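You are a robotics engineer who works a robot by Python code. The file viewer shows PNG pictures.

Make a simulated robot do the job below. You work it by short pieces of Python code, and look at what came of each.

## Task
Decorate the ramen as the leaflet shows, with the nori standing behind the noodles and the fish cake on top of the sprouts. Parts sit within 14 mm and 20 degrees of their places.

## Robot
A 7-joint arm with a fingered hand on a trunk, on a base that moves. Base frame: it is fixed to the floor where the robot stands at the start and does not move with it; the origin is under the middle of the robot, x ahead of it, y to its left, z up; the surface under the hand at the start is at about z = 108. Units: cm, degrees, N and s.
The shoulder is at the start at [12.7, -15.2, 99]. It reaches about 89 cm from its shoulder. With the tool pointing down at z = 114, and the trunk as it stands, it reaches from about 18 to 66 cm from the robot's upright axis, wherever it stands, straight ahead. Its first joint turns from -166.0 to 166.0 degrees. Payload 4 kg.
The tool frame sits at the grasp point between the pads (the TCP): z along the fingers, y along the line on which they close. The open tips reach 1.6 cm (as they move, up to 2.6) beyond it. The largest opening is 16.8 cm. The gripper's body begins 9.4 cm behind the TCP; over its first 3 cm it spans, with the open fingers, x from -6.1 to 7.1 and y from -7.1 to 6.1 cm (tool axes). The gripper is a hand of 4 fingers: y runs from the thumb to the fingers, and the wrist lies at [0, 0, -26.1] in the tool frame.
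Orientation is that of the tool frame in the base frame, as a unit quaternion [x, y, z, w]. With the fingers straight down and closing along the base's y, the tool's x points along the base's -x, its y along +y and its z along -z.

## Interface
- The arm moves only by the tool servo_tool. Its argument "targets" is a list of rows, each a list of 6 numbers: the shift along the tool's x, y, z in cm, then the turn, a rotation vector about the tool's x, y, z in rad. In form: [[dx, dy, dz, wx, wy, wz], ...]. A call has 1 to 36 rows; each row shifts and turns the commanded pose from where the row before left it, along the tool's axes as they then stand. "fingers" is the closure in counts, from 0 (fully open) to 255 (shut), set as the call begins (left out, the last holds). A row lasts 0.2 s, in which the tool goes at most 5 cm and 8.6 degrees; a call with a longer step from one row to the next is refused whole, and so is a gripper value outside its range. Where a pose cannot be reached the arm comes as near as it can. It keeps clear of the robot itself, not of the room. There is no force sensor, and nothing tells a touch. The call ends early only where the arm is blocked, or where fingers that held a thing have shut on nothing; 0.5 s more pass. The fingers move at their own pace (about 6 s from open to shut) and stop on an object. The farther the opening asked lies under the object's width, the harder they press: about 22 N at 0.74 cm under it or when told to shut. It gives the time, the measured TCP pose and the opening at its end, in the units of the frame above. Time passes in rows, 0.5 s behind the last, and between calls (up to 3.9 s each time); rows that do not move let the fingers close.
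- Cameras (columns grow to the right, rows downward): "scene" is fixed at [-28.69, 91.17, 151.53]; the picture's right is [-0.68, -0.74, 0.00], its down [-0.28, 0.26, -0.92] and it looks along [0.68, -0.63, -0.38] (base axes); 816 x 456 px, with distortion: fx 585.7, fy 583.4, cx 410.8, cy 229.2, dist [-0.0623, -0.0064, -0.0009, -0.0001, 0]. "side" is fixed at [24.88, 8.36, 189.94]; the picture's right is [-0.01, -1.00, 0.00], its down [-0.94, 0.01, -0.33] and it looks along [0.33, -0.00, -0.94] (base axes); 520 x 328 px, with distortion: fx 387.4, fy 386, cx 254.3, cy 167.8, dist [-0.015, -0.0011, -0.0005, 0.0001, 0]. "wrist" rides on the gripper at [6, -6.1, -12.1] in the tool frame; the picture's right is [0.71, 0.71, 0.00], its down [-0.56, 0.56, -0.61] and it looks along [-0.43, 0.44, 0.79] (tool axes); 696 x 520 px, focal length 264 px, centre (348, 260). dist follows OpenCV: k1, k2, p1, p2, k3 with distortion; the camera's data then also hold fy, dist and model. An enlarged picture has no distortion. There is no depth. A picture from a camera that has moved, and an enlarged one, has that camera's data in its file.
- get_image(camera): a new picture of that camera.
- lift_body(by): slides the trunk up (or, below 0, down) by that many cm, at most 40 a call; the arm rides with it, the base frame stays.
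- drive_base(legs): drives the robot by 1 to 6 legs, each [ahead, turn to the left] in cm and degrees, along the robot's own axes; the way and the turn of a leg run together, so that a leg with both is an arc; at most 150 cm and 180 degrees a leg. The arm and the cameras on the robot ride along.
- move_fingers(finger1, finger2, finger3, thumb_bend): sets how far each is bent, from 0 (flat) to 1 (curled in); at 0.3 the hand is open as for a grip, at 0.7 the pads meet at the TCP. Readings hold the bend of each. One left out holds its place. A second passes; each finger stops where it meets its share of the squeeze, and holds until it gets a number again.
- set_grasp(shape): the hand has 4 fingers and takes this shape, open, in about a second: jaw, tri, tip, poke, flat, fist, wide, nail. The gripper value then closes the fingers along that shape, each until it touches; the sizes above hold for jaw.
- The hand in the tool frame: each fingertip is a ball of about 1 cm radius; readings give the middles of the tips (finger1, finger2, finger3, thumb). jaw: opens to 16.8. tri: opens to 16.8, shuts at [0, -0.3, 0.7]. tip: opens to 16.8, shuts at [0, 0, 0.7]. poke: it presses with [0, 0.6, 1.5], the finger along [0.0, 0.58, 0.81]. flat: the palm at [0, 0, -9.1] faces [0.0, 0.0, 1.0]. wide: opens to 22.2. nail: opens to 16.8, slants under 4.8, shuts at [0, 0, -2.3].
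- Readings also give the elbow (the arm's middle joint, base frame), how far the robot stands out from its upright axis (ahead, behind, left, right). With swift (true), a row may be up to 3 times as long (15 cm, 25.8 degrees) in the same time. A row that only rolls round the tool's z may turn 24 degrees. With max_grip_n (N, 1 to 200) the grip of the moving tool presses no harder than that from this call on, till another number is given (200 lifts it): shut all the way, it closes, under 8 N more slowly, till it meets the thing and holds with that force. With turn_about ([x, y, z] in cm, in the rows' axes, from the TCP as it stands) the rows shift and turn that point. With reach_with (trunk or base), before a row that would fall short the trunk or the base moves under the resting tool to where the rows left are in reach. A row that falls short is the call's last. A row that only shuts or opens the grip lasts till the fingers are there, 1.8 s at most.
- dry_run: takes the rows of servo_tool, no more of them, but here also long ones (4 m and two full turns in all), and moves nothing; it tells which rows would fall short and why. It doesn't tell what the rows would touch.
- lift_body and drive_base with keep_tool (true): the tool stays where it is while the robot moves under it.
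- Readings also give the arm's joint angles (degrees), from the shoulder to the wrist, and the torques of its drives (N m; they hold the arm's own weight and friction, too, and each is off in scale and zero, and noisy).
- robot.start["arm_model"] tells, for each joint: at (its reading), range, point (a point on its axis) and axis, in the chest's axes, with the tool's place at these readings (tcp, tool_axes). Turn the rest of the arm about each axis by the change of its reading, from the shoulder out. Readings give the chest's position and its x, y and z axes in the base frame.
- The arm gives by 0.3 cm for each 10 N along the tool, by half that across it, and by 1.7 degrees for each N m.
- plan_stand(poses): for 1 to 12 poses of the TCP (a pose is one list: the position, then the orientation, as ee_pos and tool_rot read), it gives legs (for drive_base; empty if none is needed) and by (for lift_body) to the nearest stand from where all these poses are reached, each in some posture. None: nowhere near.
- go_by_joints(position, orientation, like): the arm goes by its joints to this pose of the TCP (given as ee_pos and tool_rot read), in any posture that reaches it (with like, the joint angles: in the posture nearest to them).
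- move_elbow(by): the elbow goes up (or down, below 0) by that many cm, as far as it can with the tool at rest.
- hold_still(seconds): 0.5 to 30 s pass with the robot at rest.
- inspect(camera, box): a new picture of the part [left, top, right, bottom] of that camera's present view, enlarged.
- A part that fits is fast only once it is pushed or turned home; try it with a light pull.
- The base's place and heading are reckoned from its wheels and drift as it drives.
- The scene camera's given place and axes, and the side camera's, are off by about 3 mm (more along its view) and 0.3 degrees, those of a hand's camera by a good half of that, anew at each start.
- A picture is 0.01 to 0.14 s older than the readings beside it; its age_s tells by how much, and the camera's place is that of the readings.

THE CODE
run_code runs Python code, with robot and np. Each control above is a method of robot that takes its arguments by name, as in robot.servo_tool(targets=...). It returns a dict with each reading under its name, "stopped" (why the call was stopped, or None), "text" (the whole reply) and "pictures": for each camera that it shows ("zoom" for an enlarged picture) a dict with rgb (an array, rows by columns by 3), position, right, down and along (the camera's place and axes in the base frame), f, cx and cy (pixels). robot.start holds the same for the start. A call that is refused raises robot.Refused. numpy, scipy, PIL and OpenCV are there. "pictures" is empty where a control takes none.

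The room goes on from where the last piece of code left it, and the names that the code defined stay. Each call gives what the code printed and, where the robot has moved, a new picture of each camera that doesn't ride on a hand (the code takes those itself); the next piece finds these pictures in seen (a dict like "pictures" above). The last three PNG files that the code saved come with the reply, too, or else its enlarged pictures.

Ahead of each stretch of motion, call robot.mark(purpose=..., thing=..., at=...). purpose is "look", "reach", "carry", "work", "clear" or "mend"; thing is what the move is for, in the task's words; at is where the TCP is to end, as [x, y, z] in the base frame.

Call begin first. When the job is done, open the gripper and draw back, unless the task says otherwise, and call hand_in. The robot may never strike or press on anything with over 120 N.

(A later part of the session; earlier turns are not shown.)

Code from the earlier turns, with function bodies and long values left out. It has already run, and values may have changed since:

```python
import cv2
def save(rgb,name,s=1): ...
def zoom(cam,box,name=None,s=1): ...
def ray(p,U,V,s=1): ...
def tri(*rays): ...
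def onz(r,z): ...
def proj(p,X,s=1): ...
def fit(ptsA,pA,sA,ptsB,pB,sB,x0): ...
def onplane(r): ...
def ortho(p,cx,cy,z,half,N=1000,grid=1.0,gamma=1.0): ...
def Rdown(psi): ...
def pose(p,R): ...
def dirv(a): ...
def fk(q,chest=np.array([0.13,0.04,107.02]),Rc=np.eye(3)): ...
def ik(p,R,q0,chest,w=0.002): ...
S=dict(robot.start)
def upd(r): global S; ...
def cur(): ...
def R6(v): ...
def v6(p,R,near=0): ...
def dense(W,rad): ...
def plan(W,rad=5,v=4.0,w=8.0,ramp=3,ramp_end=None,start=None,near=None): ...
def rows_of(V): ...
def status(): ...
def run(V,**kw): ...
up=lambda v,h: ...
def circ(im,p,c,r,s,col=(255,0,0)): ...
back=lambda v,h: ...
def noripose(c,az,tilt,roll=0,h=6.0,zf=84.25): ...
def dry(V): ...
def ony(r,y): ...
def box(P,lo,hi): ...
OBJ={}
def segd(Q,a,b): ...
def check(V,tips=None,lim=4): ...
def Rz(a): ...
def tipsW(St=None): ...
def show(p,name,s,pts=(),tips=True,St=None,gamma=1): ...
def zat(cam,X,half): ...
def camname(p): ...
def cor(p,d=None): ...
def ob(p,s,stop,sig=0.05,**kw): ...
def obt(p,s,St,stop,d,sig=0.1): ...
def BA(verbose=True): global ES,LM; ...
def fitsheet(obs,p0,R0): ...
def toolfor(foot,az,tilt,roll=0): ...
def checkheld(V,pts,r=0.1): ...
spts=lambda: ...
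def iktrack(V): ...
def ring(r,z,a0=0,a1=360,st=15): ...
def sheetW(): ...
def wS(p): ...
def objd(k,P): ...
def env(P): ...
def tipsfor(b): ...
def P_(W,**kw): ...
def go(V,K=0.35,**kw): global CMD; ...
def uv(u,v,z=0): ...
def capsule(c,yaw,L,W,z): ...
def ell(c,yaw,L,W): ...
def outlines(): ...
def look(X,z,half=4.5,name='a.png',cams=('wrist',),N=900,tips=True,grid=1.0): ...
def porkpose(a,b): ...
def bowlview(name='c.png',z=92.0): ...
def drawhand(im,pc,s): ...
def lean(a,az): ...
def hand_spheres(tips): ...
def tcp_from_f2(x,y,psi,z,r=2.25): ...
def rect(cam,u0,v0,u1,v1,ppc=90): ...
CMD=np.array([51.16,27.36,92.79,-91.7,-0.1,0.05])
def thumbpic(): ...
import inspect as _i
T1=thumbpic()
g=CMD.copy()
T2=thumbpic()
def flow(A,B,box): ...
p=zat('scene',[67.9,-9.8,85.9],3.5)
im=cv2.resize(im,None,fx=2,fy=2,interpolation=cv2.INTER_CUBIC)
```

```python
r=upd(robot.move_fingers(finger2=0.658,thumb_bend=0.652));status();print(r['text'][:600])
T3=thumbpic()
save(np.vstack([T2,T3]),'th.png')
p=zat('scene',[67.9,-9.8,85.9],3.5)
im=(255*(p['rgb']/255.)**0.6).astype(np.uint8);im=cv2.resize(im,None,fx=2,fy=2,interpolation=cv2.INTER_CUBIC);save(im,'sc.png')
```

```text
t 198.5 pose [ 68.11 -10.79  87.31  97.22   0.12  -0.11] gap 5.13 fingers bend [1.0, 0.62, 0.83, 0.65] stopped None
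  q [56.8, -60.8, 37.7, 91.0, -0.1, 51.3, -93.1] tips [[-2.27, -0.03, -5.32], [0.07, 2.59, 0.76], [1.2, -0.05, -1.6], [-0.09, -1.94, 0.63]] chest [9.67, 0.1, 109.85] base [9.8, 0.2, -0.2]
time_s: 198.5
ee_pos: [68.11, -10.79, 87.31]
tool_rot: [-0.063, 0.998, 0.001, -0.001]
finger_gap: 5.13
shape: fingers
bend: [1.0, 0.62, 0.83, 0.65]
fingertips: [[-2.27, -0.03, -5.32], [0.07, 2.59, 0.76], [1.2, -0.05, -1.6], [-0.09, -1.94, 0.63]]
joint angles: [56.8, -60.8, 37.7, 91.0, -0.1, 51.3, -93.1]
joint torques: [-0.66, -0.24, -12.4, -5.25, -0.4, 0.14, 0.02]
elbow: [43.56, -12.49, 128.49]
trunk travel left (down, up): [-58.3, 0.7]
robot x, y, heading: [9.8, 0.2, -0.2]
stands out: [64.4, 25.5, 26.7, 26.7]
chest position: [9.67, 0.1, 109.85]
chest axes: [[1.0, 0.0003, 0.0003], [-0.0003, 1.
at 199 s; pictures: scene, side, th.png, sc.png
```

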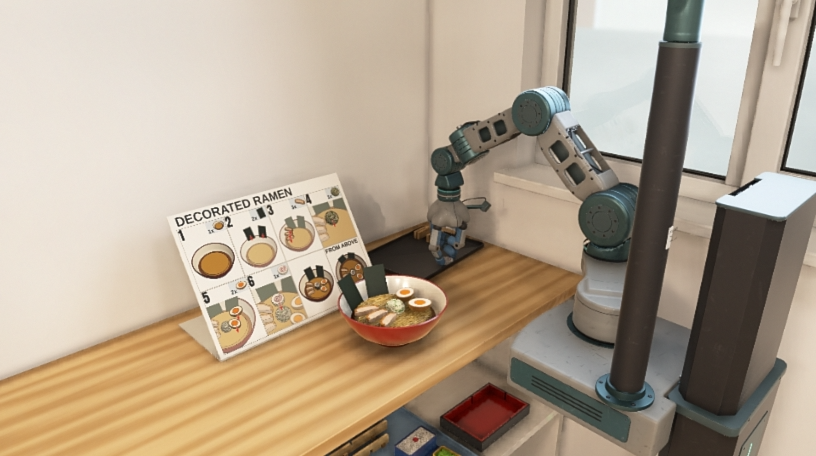

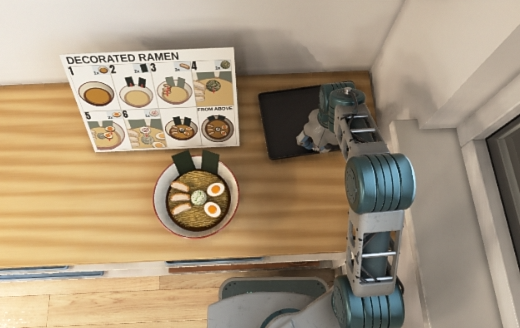

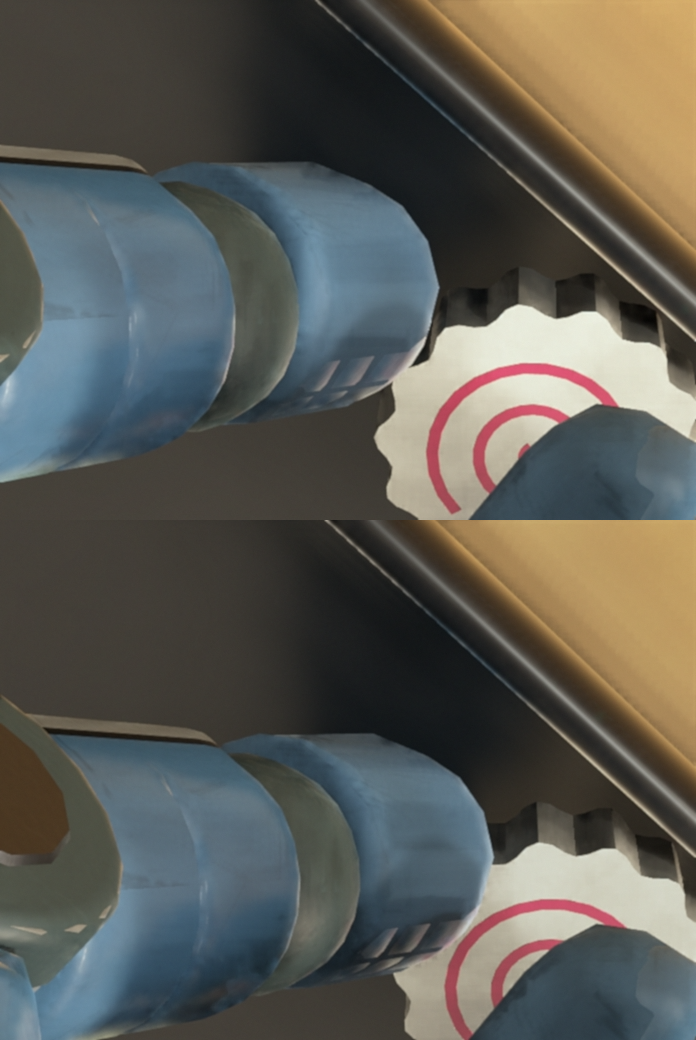

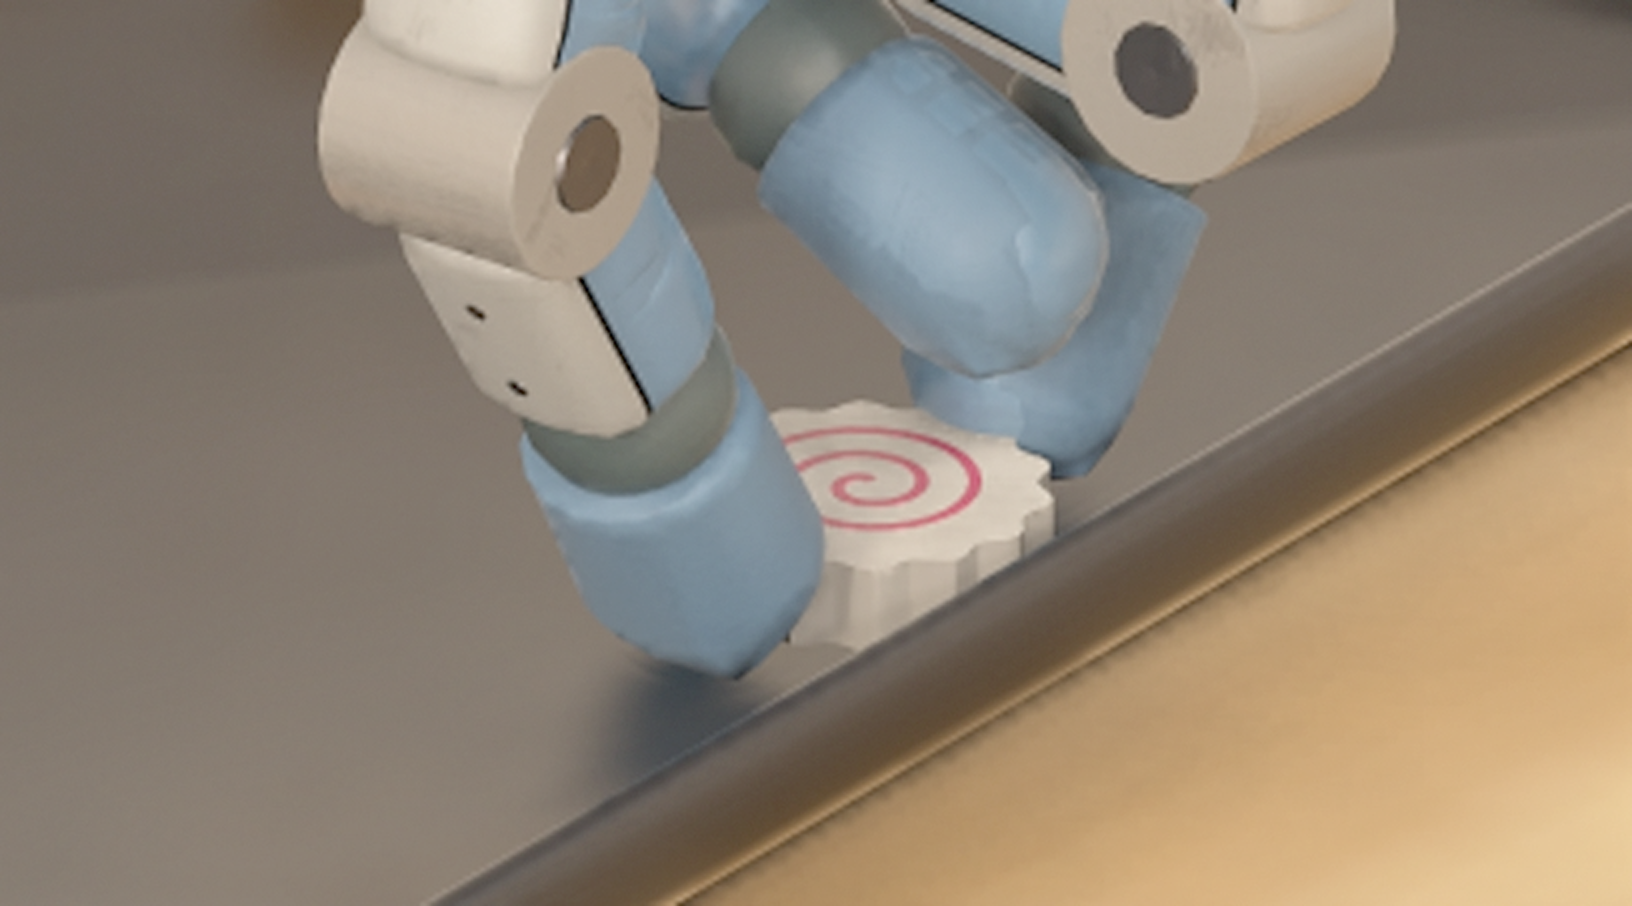

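```python
robot.mark(purpose='carry',thing='fish cake',at=[51.1,22.4,94.85])
g0=CMD.copy()
V=np.array([up(g0,h) for h in (0,0.06,0.11,0.15,0.19,0.24,0.33,0.5,0.75,1.0,1.15)])
r=go(V,K=0.0)
T4=thumbpic()
save(np.vstack([T3,T4]),'th.png')
p=zat('scene',[67.9,-9.8,85.9],3.5)
im=(255*(p['rgb']/255.)**0.6).astype(np.uint8);im=cv2.resize(im,None,fx=2,fy=2,interpolation=cv2.INTER_CUBIC);save(im,'sc.png')
```

```text
t 200.8 pose [ 68.06 -10.76  88.22  97.22   0.23   0.01] gap 5.24 fingers bend [1.0, 0.64, 0.83, 0.65] stopped None
  q [56.6, -60.7, 36.4, 91.0, 0.0, 52.7, -93.2] tips [[-2.27, -0.03, -5.32], [-0.03, 2.16, 0.75], [1.2, -0.05, -1.6], [-0.03, -2.03, 0.72]] chest [9.69, 0.1, 109.84] base [9.8, 0.2, -0.2]
  resid [-0.05  0.   -0.02  0.27  0.19  0.05] torques [-0.63, 0.16, -13.96, -6.49, 0.05, 0.15, -0.01]
at 201 s; pictures: scene, side, th.png, sc.png
```

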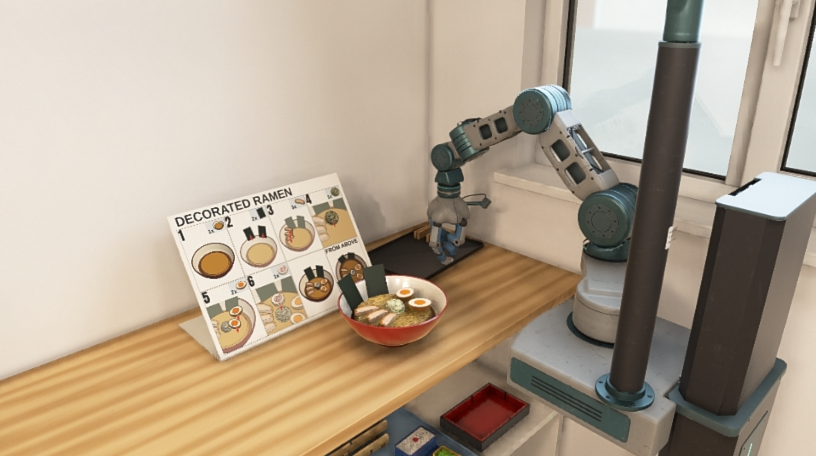

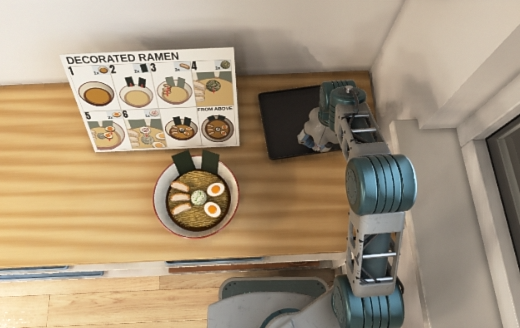

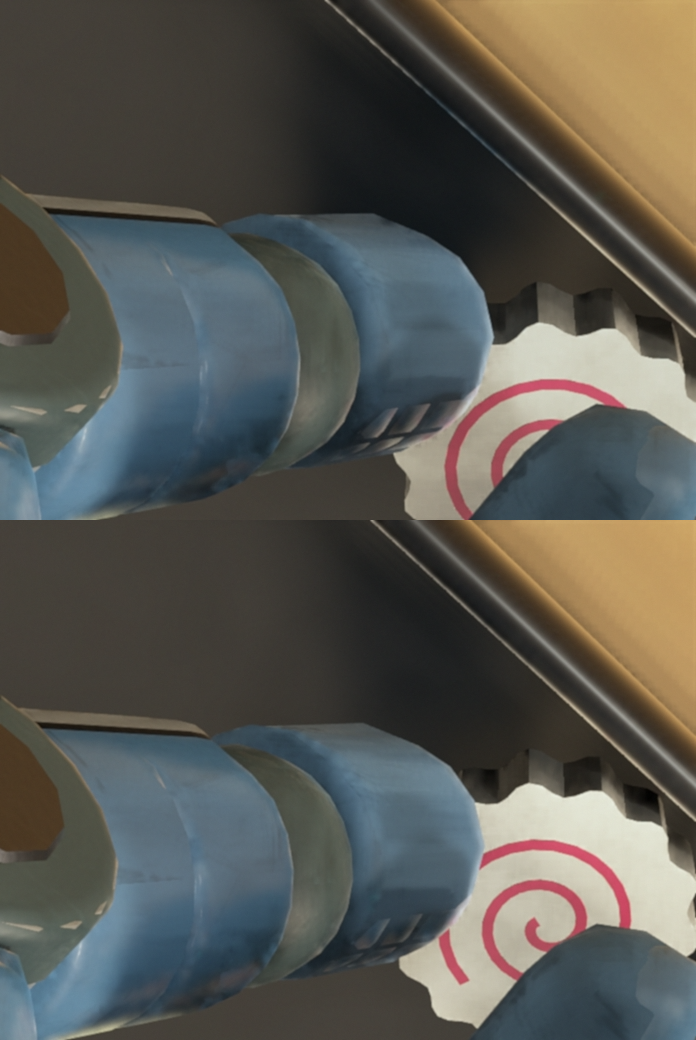

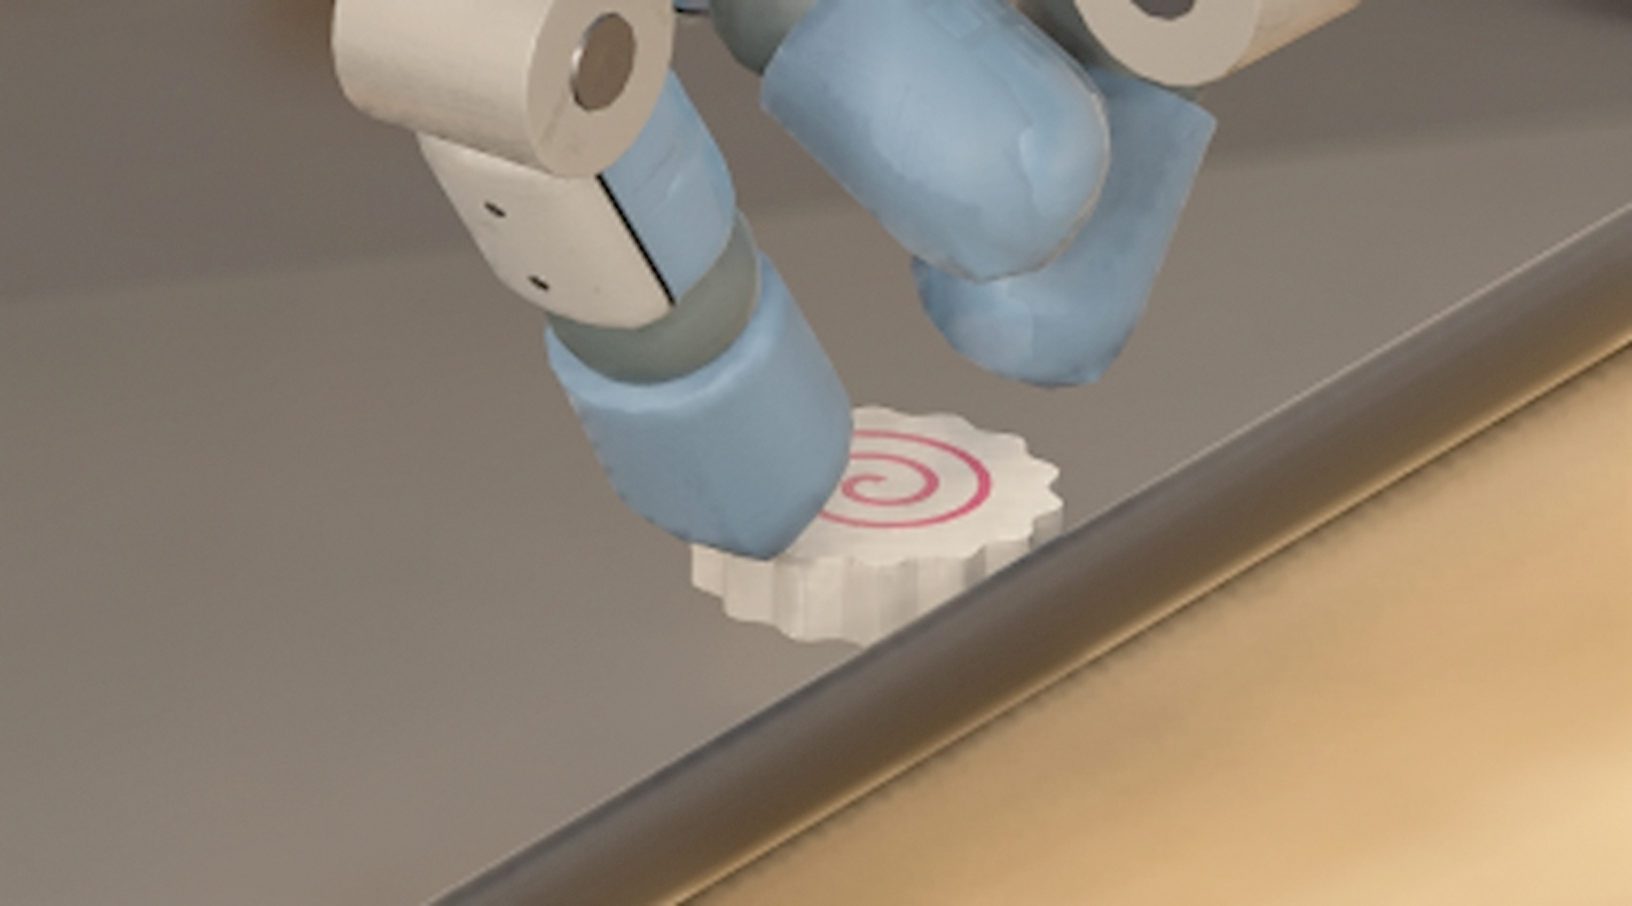

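```python
r=robot.get_image(camera='wrist');print(r['text'][:900])
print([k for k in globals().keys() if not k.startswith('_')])
print(OBJ)
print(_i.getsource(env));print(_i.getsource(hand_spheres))
```

```text
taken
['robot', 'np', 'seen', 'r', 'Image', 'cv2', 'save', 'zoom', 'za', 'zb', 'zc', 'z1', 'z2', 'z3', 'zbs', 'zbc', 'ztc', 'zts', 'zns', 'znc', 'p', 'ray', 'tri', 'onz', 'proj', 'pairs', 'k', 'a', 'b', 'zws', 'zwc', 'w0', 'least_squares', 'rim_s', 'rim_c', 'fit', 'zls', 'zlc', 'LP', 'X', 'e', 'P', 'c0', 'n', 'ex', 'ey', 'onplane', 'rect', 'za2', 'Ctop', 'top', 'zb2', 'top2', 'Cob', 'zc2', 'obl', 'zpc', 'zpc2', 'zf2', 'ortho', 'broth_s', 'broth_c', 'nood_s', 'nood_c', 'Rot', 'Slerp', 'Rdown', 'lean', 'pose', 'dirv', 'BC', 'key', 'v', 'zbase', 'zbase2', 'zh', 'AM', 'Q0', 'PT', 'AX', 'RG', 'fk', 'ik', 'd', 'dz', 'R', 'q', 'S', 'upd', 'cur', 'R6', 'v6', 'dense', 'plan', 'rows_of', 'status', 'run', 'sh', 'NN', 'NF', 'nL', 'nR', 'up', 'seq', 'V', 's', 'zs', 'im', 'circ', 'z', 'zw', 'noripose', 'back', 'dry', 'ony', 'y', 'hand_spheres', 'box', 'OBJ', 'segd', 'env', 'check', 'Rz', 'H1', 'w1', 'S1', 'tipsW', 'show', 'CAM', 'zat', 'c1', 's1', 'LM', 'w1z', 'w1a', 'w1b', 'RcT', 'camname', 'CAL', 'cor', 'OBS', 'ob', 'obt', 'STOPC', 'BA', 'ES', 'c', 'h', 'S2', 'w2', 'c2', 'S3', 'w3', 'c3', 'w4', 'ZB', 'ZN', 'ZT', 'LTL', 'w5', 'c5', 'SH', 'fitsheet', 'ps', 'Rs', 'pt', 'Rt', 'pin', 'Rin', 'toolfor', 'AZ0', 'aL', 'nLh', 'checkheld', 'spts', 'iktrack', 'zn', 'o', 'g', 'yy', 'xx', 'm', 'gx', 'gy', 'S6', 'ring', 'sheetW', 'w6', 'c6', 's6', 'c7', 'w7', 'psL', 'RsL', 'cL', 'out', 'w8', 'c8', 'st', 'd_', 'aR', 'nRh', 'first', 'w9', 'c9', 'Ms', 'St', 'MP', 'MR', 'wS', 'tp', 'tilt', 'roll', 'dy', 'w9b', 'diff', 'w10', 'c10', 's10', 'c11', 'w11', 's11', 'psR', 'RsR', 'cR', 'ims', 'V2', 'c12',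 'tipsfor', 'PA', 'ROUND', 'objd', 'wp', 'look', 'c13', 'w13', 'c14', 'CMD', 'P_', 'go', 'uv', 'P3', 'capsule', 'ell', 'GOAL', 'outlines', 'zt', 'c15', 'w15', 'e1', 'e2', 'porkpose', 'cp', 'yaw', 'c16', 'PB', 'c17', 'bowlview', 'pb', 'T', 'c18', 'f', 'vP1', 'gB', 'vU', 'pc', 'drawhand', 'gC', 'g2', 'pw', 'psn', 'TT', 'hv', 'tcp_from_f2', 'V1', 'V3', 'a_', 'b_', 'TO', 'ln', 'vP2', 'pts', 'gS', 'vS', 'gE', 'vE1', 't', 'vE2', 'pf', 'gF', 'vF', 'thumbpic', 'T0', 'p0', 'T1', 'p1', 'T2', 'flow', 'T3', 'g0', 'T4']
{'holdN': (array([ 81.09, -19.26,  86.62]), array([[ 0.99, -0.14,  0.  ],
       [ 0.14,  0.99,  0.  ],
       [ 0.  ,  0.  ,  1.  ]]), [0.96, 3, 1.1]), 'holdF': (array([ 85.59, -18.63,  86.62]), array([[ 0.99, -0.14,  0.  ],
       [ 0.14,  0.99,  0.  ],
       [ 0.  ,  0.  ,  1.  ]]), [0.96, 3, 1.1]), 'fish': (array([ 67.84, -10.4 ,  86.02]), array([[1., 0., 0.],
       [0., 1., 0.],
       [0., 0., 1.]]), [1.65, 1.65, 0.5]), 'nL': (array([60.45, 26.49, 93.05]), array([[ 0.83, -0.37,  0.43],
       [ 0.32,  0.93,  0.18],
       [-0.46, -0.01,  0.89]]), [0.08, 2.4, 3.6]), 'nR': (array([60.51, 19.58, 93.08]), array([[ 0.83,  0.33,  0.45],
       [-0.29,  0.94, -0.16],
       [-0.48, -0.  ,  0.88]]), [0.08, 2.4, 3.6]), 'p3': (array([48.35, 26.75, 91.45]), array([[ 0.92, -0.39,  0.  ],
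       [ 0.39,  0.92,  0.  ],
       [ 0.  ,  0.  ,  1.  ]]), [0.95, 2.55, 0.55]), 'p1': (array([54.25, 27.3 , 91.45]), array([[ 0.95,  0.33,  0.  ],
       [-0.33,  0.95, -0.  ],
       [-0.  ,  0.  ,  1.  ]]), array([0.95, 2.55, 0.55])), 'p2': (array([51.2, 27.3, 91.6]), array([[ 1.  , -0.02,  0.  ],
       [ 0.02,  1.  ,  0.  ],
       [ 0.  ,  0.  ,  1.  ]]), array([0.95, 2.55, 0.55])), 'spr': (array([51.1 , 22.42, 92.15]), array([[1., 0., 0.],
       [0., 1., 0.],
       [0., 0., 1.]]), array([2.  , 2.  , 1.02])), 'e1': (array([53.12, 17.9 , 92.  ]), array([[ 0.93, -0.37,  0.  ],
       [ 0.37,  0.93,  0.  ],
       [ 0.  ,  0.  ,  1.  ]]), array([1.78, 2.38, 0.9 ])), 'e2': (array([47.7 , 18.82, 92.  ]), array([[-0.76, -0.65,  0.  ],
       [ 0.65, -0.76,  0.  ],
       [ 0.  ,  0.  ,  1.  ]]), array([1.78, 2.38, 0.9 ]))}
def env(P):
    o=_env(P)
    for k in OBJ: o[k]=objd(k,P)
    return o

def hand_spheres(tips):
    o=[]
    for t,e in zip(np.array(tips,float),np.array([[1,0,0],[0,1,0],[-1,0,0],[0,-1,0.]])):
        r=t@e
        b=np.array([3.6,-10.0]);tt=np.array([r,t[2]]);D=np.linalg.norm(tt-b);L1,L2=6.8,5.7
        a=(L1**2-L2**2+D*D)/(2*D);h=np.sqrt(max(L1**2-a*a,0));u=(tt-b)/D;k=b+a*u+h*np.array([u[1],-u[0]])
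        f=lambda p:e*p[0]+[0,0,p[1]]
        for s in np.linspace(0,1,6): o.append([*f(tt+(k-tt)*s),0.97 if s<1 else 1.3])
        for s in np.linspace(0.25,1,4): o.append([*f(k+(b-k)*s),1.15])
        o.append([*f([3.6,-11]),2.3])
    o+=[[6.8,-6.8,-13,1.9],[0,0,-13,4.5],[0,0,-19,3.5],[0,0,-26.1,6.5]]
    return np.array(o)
at 201 s; pictures: none, as the robot has not moved
```

```python
ps=look([68.1,-10.7,86.33],86.33,half=3.5,cams=('wrist','side'),name='f0.png',N=800)
p=zat('scene',[67.9,-9.8,85.9],3.5);psc=p
im=(255*(p['rgb']/255.)**0.6).astype(np.uint8);im=cv2.resize(im,None,fx=2,fy=2,interpolation=cv2.INTER_CUBIC);save(im,'sc.png')
print(2*proj(p,[[67.0,-9.5,86.3],[67.0,-9.5,85.5]]))
print(robot.dry_run(targets=[[0,0,0.1,0,0,0]])['text'])
```

```text
[[866.66 452.87]
 [864.53 535.39]]
every row is in reach
fingertips at the last pose, as now bent (base frame): [[70.4, -10.5, 93.5], [67.8, -8.6, 87.5], [66.9, -10.9, 89.7], [68.4, -12.7, 87.5]]
at 201 s; pictures: scene, side, f0.png, sc.png
```

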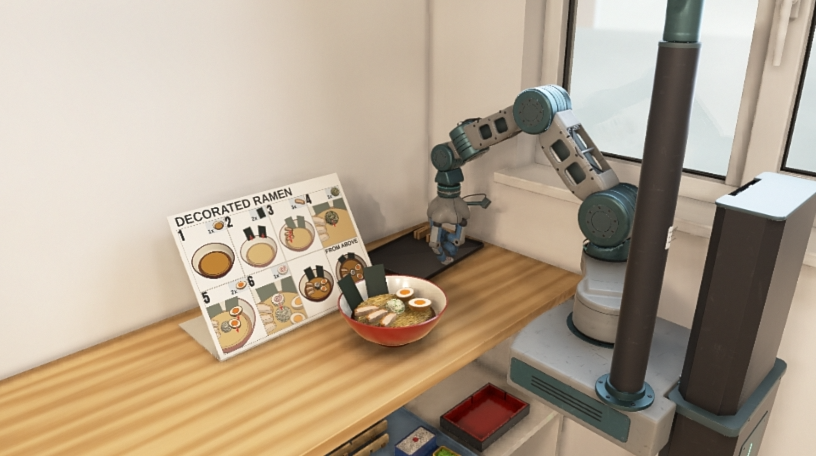

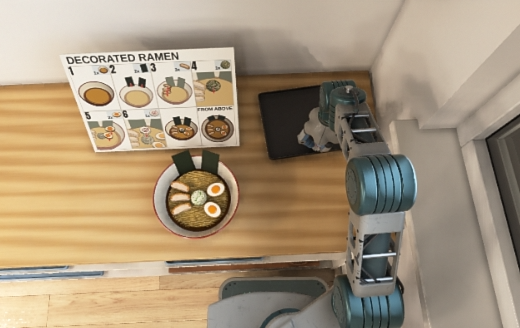

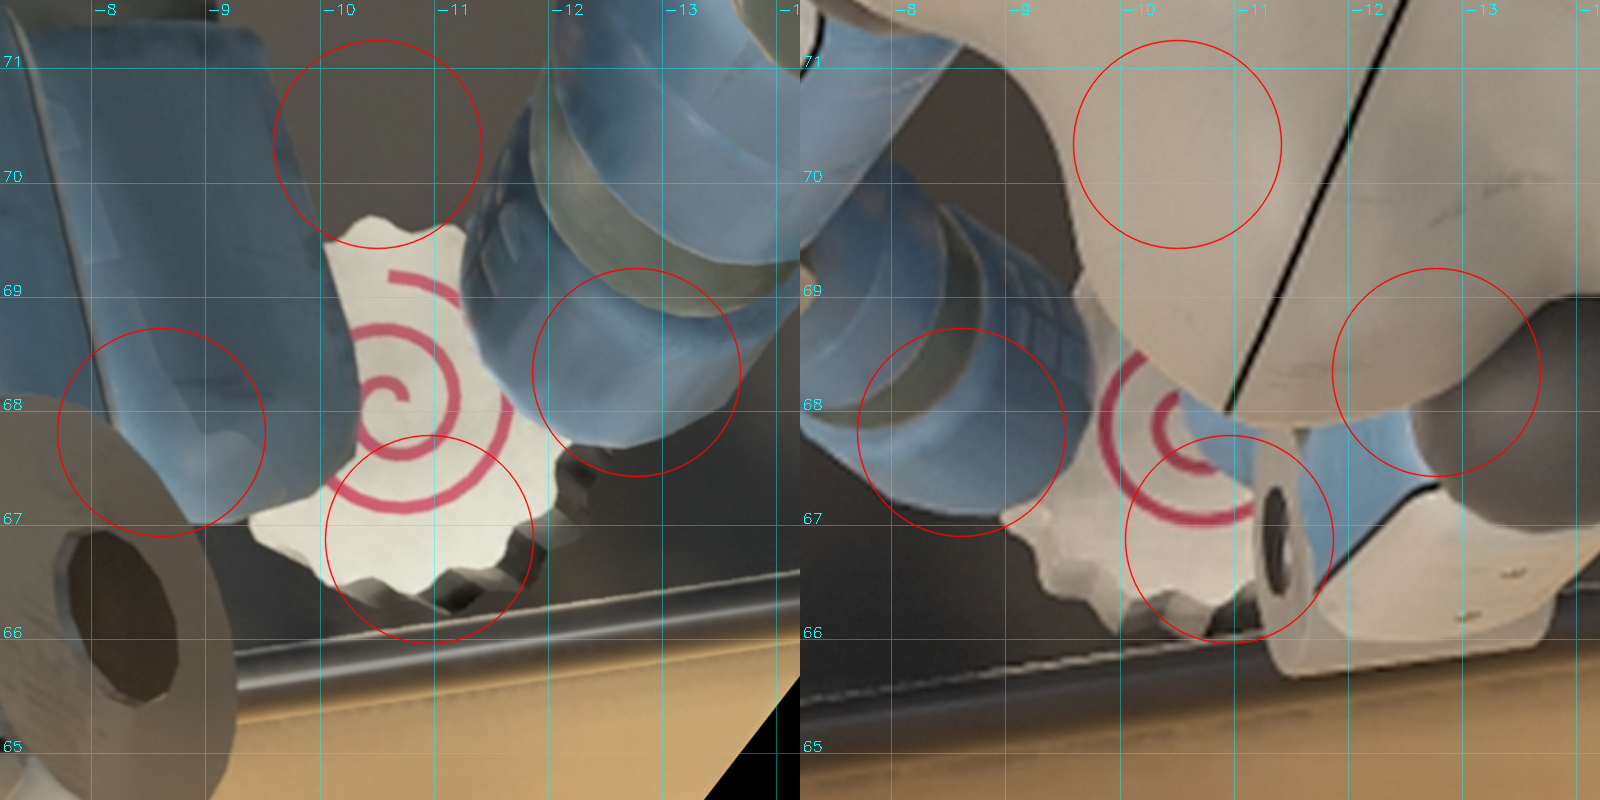

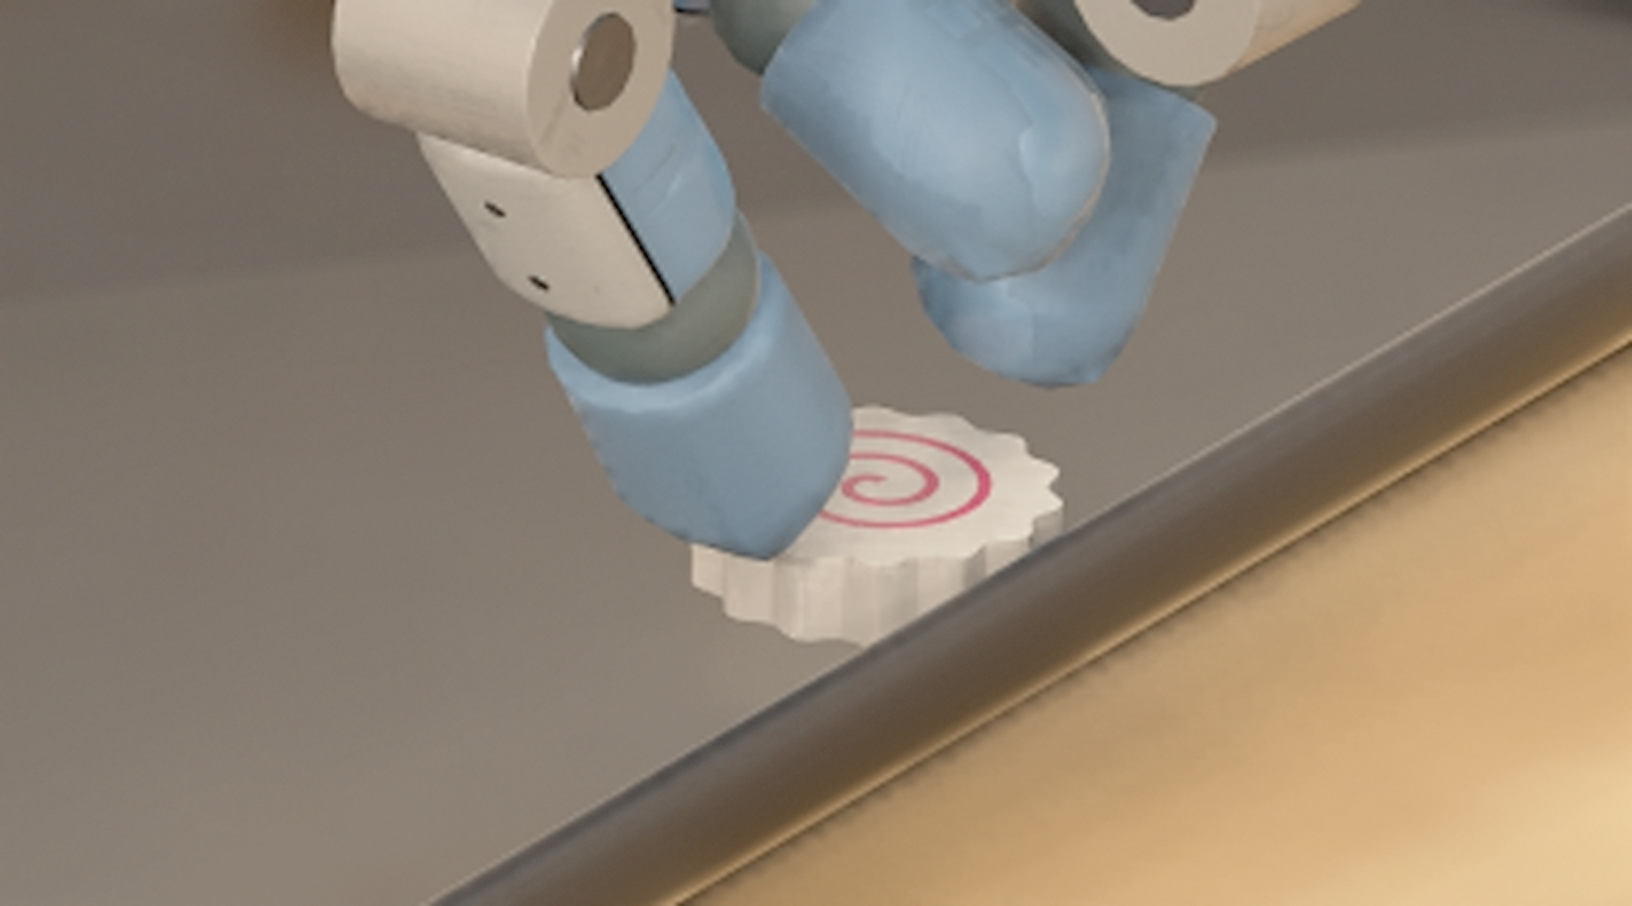

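```python
g=np.array([68.10,-10.66,87.23,97.0,0.0,0.0])
robot.mark(purpose='mend',thing='fish cake',at=[float(x) for x in g[:3]])
r=upd(robot.move_fingers(finger2=0.631,thumb_bend=0.628));status()
if S['fingertips'][1][1]>2.42 and S['fingertips'][3][1]<-2.42:
    V=np.array([CMD,up(g,0.72),up(g,0.35),up(g,0.1),g,g])
    r=go(V,K=0.0,max_grip_n=8)
T5=thumbpic()
save(np.vstack([T2,T5]),'th.png')
def scpic(X=[67.9,-9.8,85.9],half=3.5,name='sc.png'):
    p=zat('scene',X,half)
    im=(255*(p['rgb']/255.)**0.6).astype(np.uint8);im=cv2.resize(im,None,fx=2,fy=2,interpolation=cv2.INTER_CUBIC);save(im,name);return im
I5=scpic()
ps=look([68.1,-10.7,86.33],86.33,half=3.5,cams=('wrist','side'),name='f0.png',N=800)
```

```text
t 201.7 pose [ 68.06 -10.75  88.2   97.22   0.23   0.01] gap 5.37 fingers bend [1.0, 0.63, 0.83, 0.62] stopped None
  q [56.6, -60.6, 36.4, 90.9, 0.0, 52.7, -93.2] tips [[-2.27, -0.03, -5.32], [0.0, 2.38, 0.76], [1.2, -0.05, -1.6], [0.0, -2.65, 0.54]] chest [9.7, 0.1, 109.84] base [9.8, 0.2, -0.2]
at 202 s; pictures: scene, side, th.png, sc.png, f0.png
```

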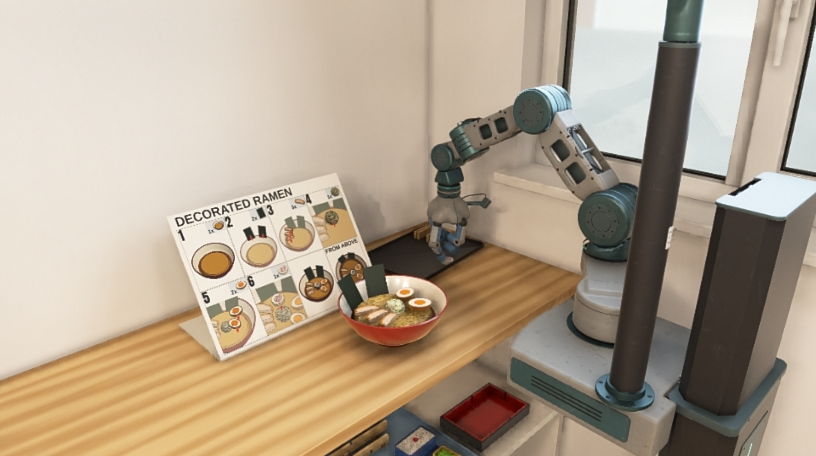

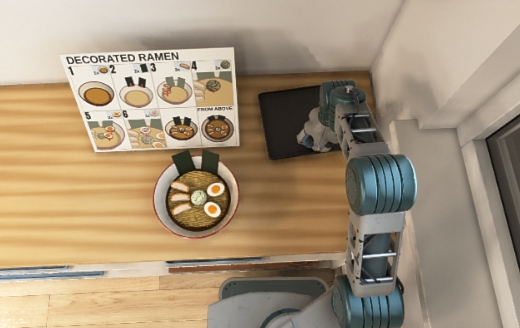

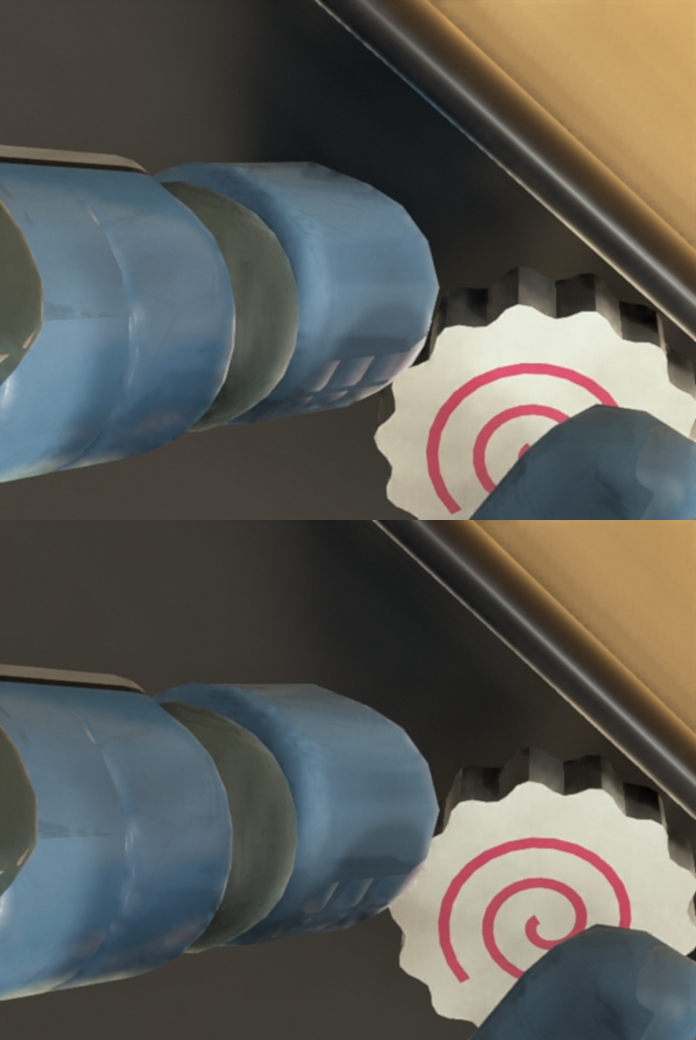

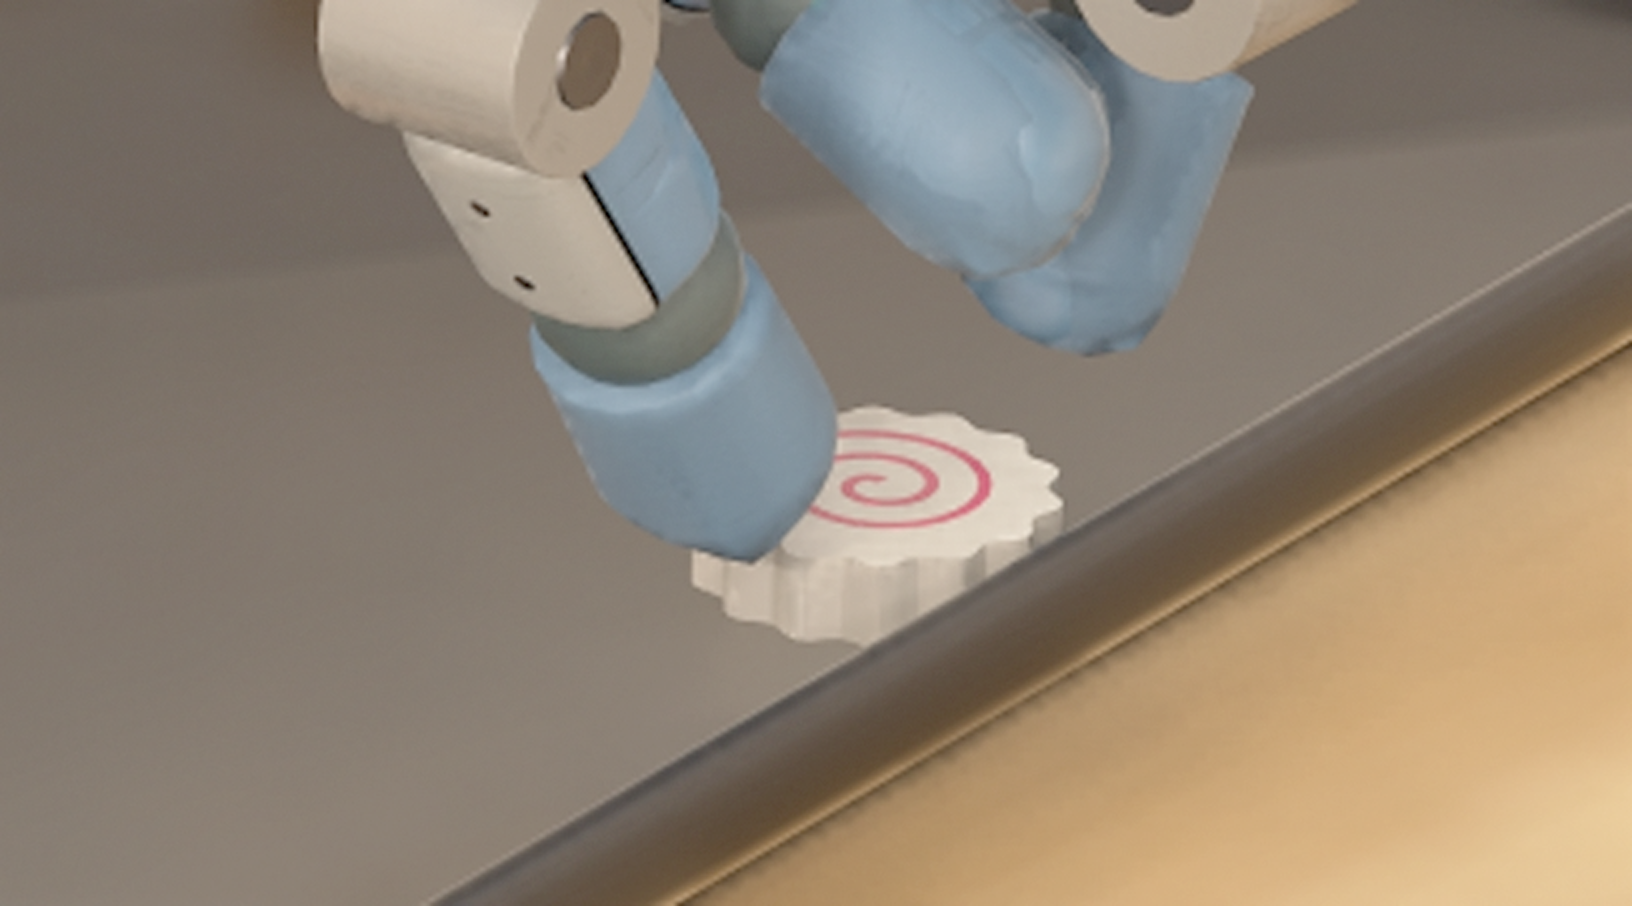

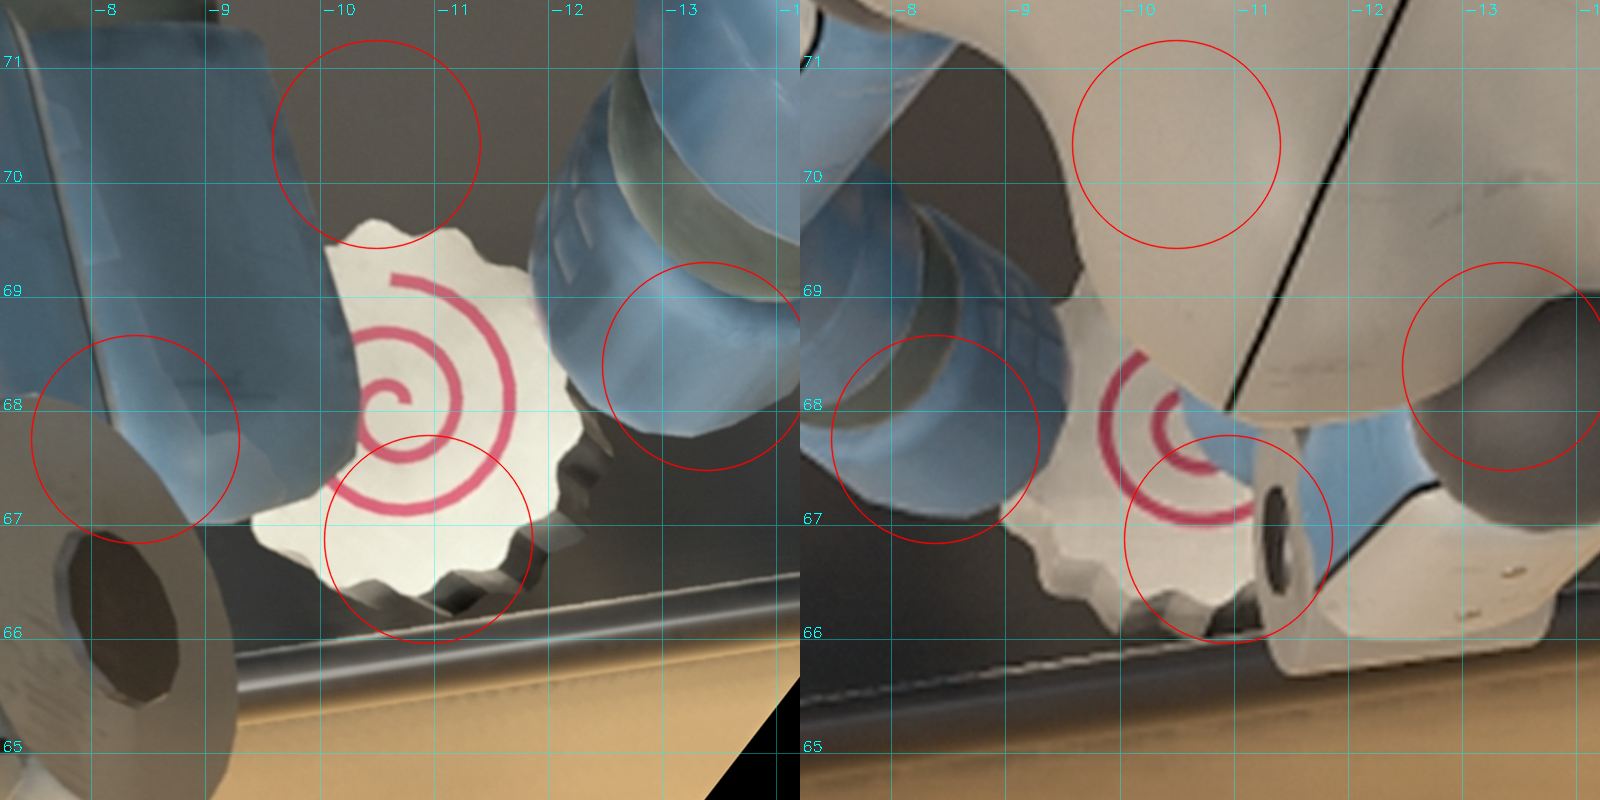

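```python
g=np.array([68.08,-10.64,87.22,97.0,0.0,0.0])
V=np.array([CMD,up(g,0.72),up(g,0.35),up(g,0.1),g,g])
r=go(V,K=0.0)
T5=thumbpic()
save(np.vstack([T2,T5]),'th.png')
I5=scpic()
ps=look([68.1,-10.7,86.33],86.33,half=3.5,cams=('wrist','side'),name='f0.png',N=800)
```

```text
t 202.8 pose [ 68.09 -10.58  87.33  97.22   0.23   0.01] gap 5.37 fingers bend [1.0, 0.63, 0.83, 0.62] stopped None
  q [56.5, -60.7, 37.5, 91.3, 0.0, 51.3, -93.0] tips [[-2.27, -0.03, -5.32], [0.0, 2.38, 0.76], [1.2, -0.05, -1.6], [0.0, -2.65, 0.54]] chest [9.69, 0.1, 109.84] base [9.8, 0.2, -0.2]
  resid [0.01 0.06 0.11 0.22 0.23 0.01] torques [-0.16, -0.03, -14.07, -5.87, 0.09, 0.0, -0.01]
at 203 s; pictures: scene, side, th.png, sc.png, f0.png
```

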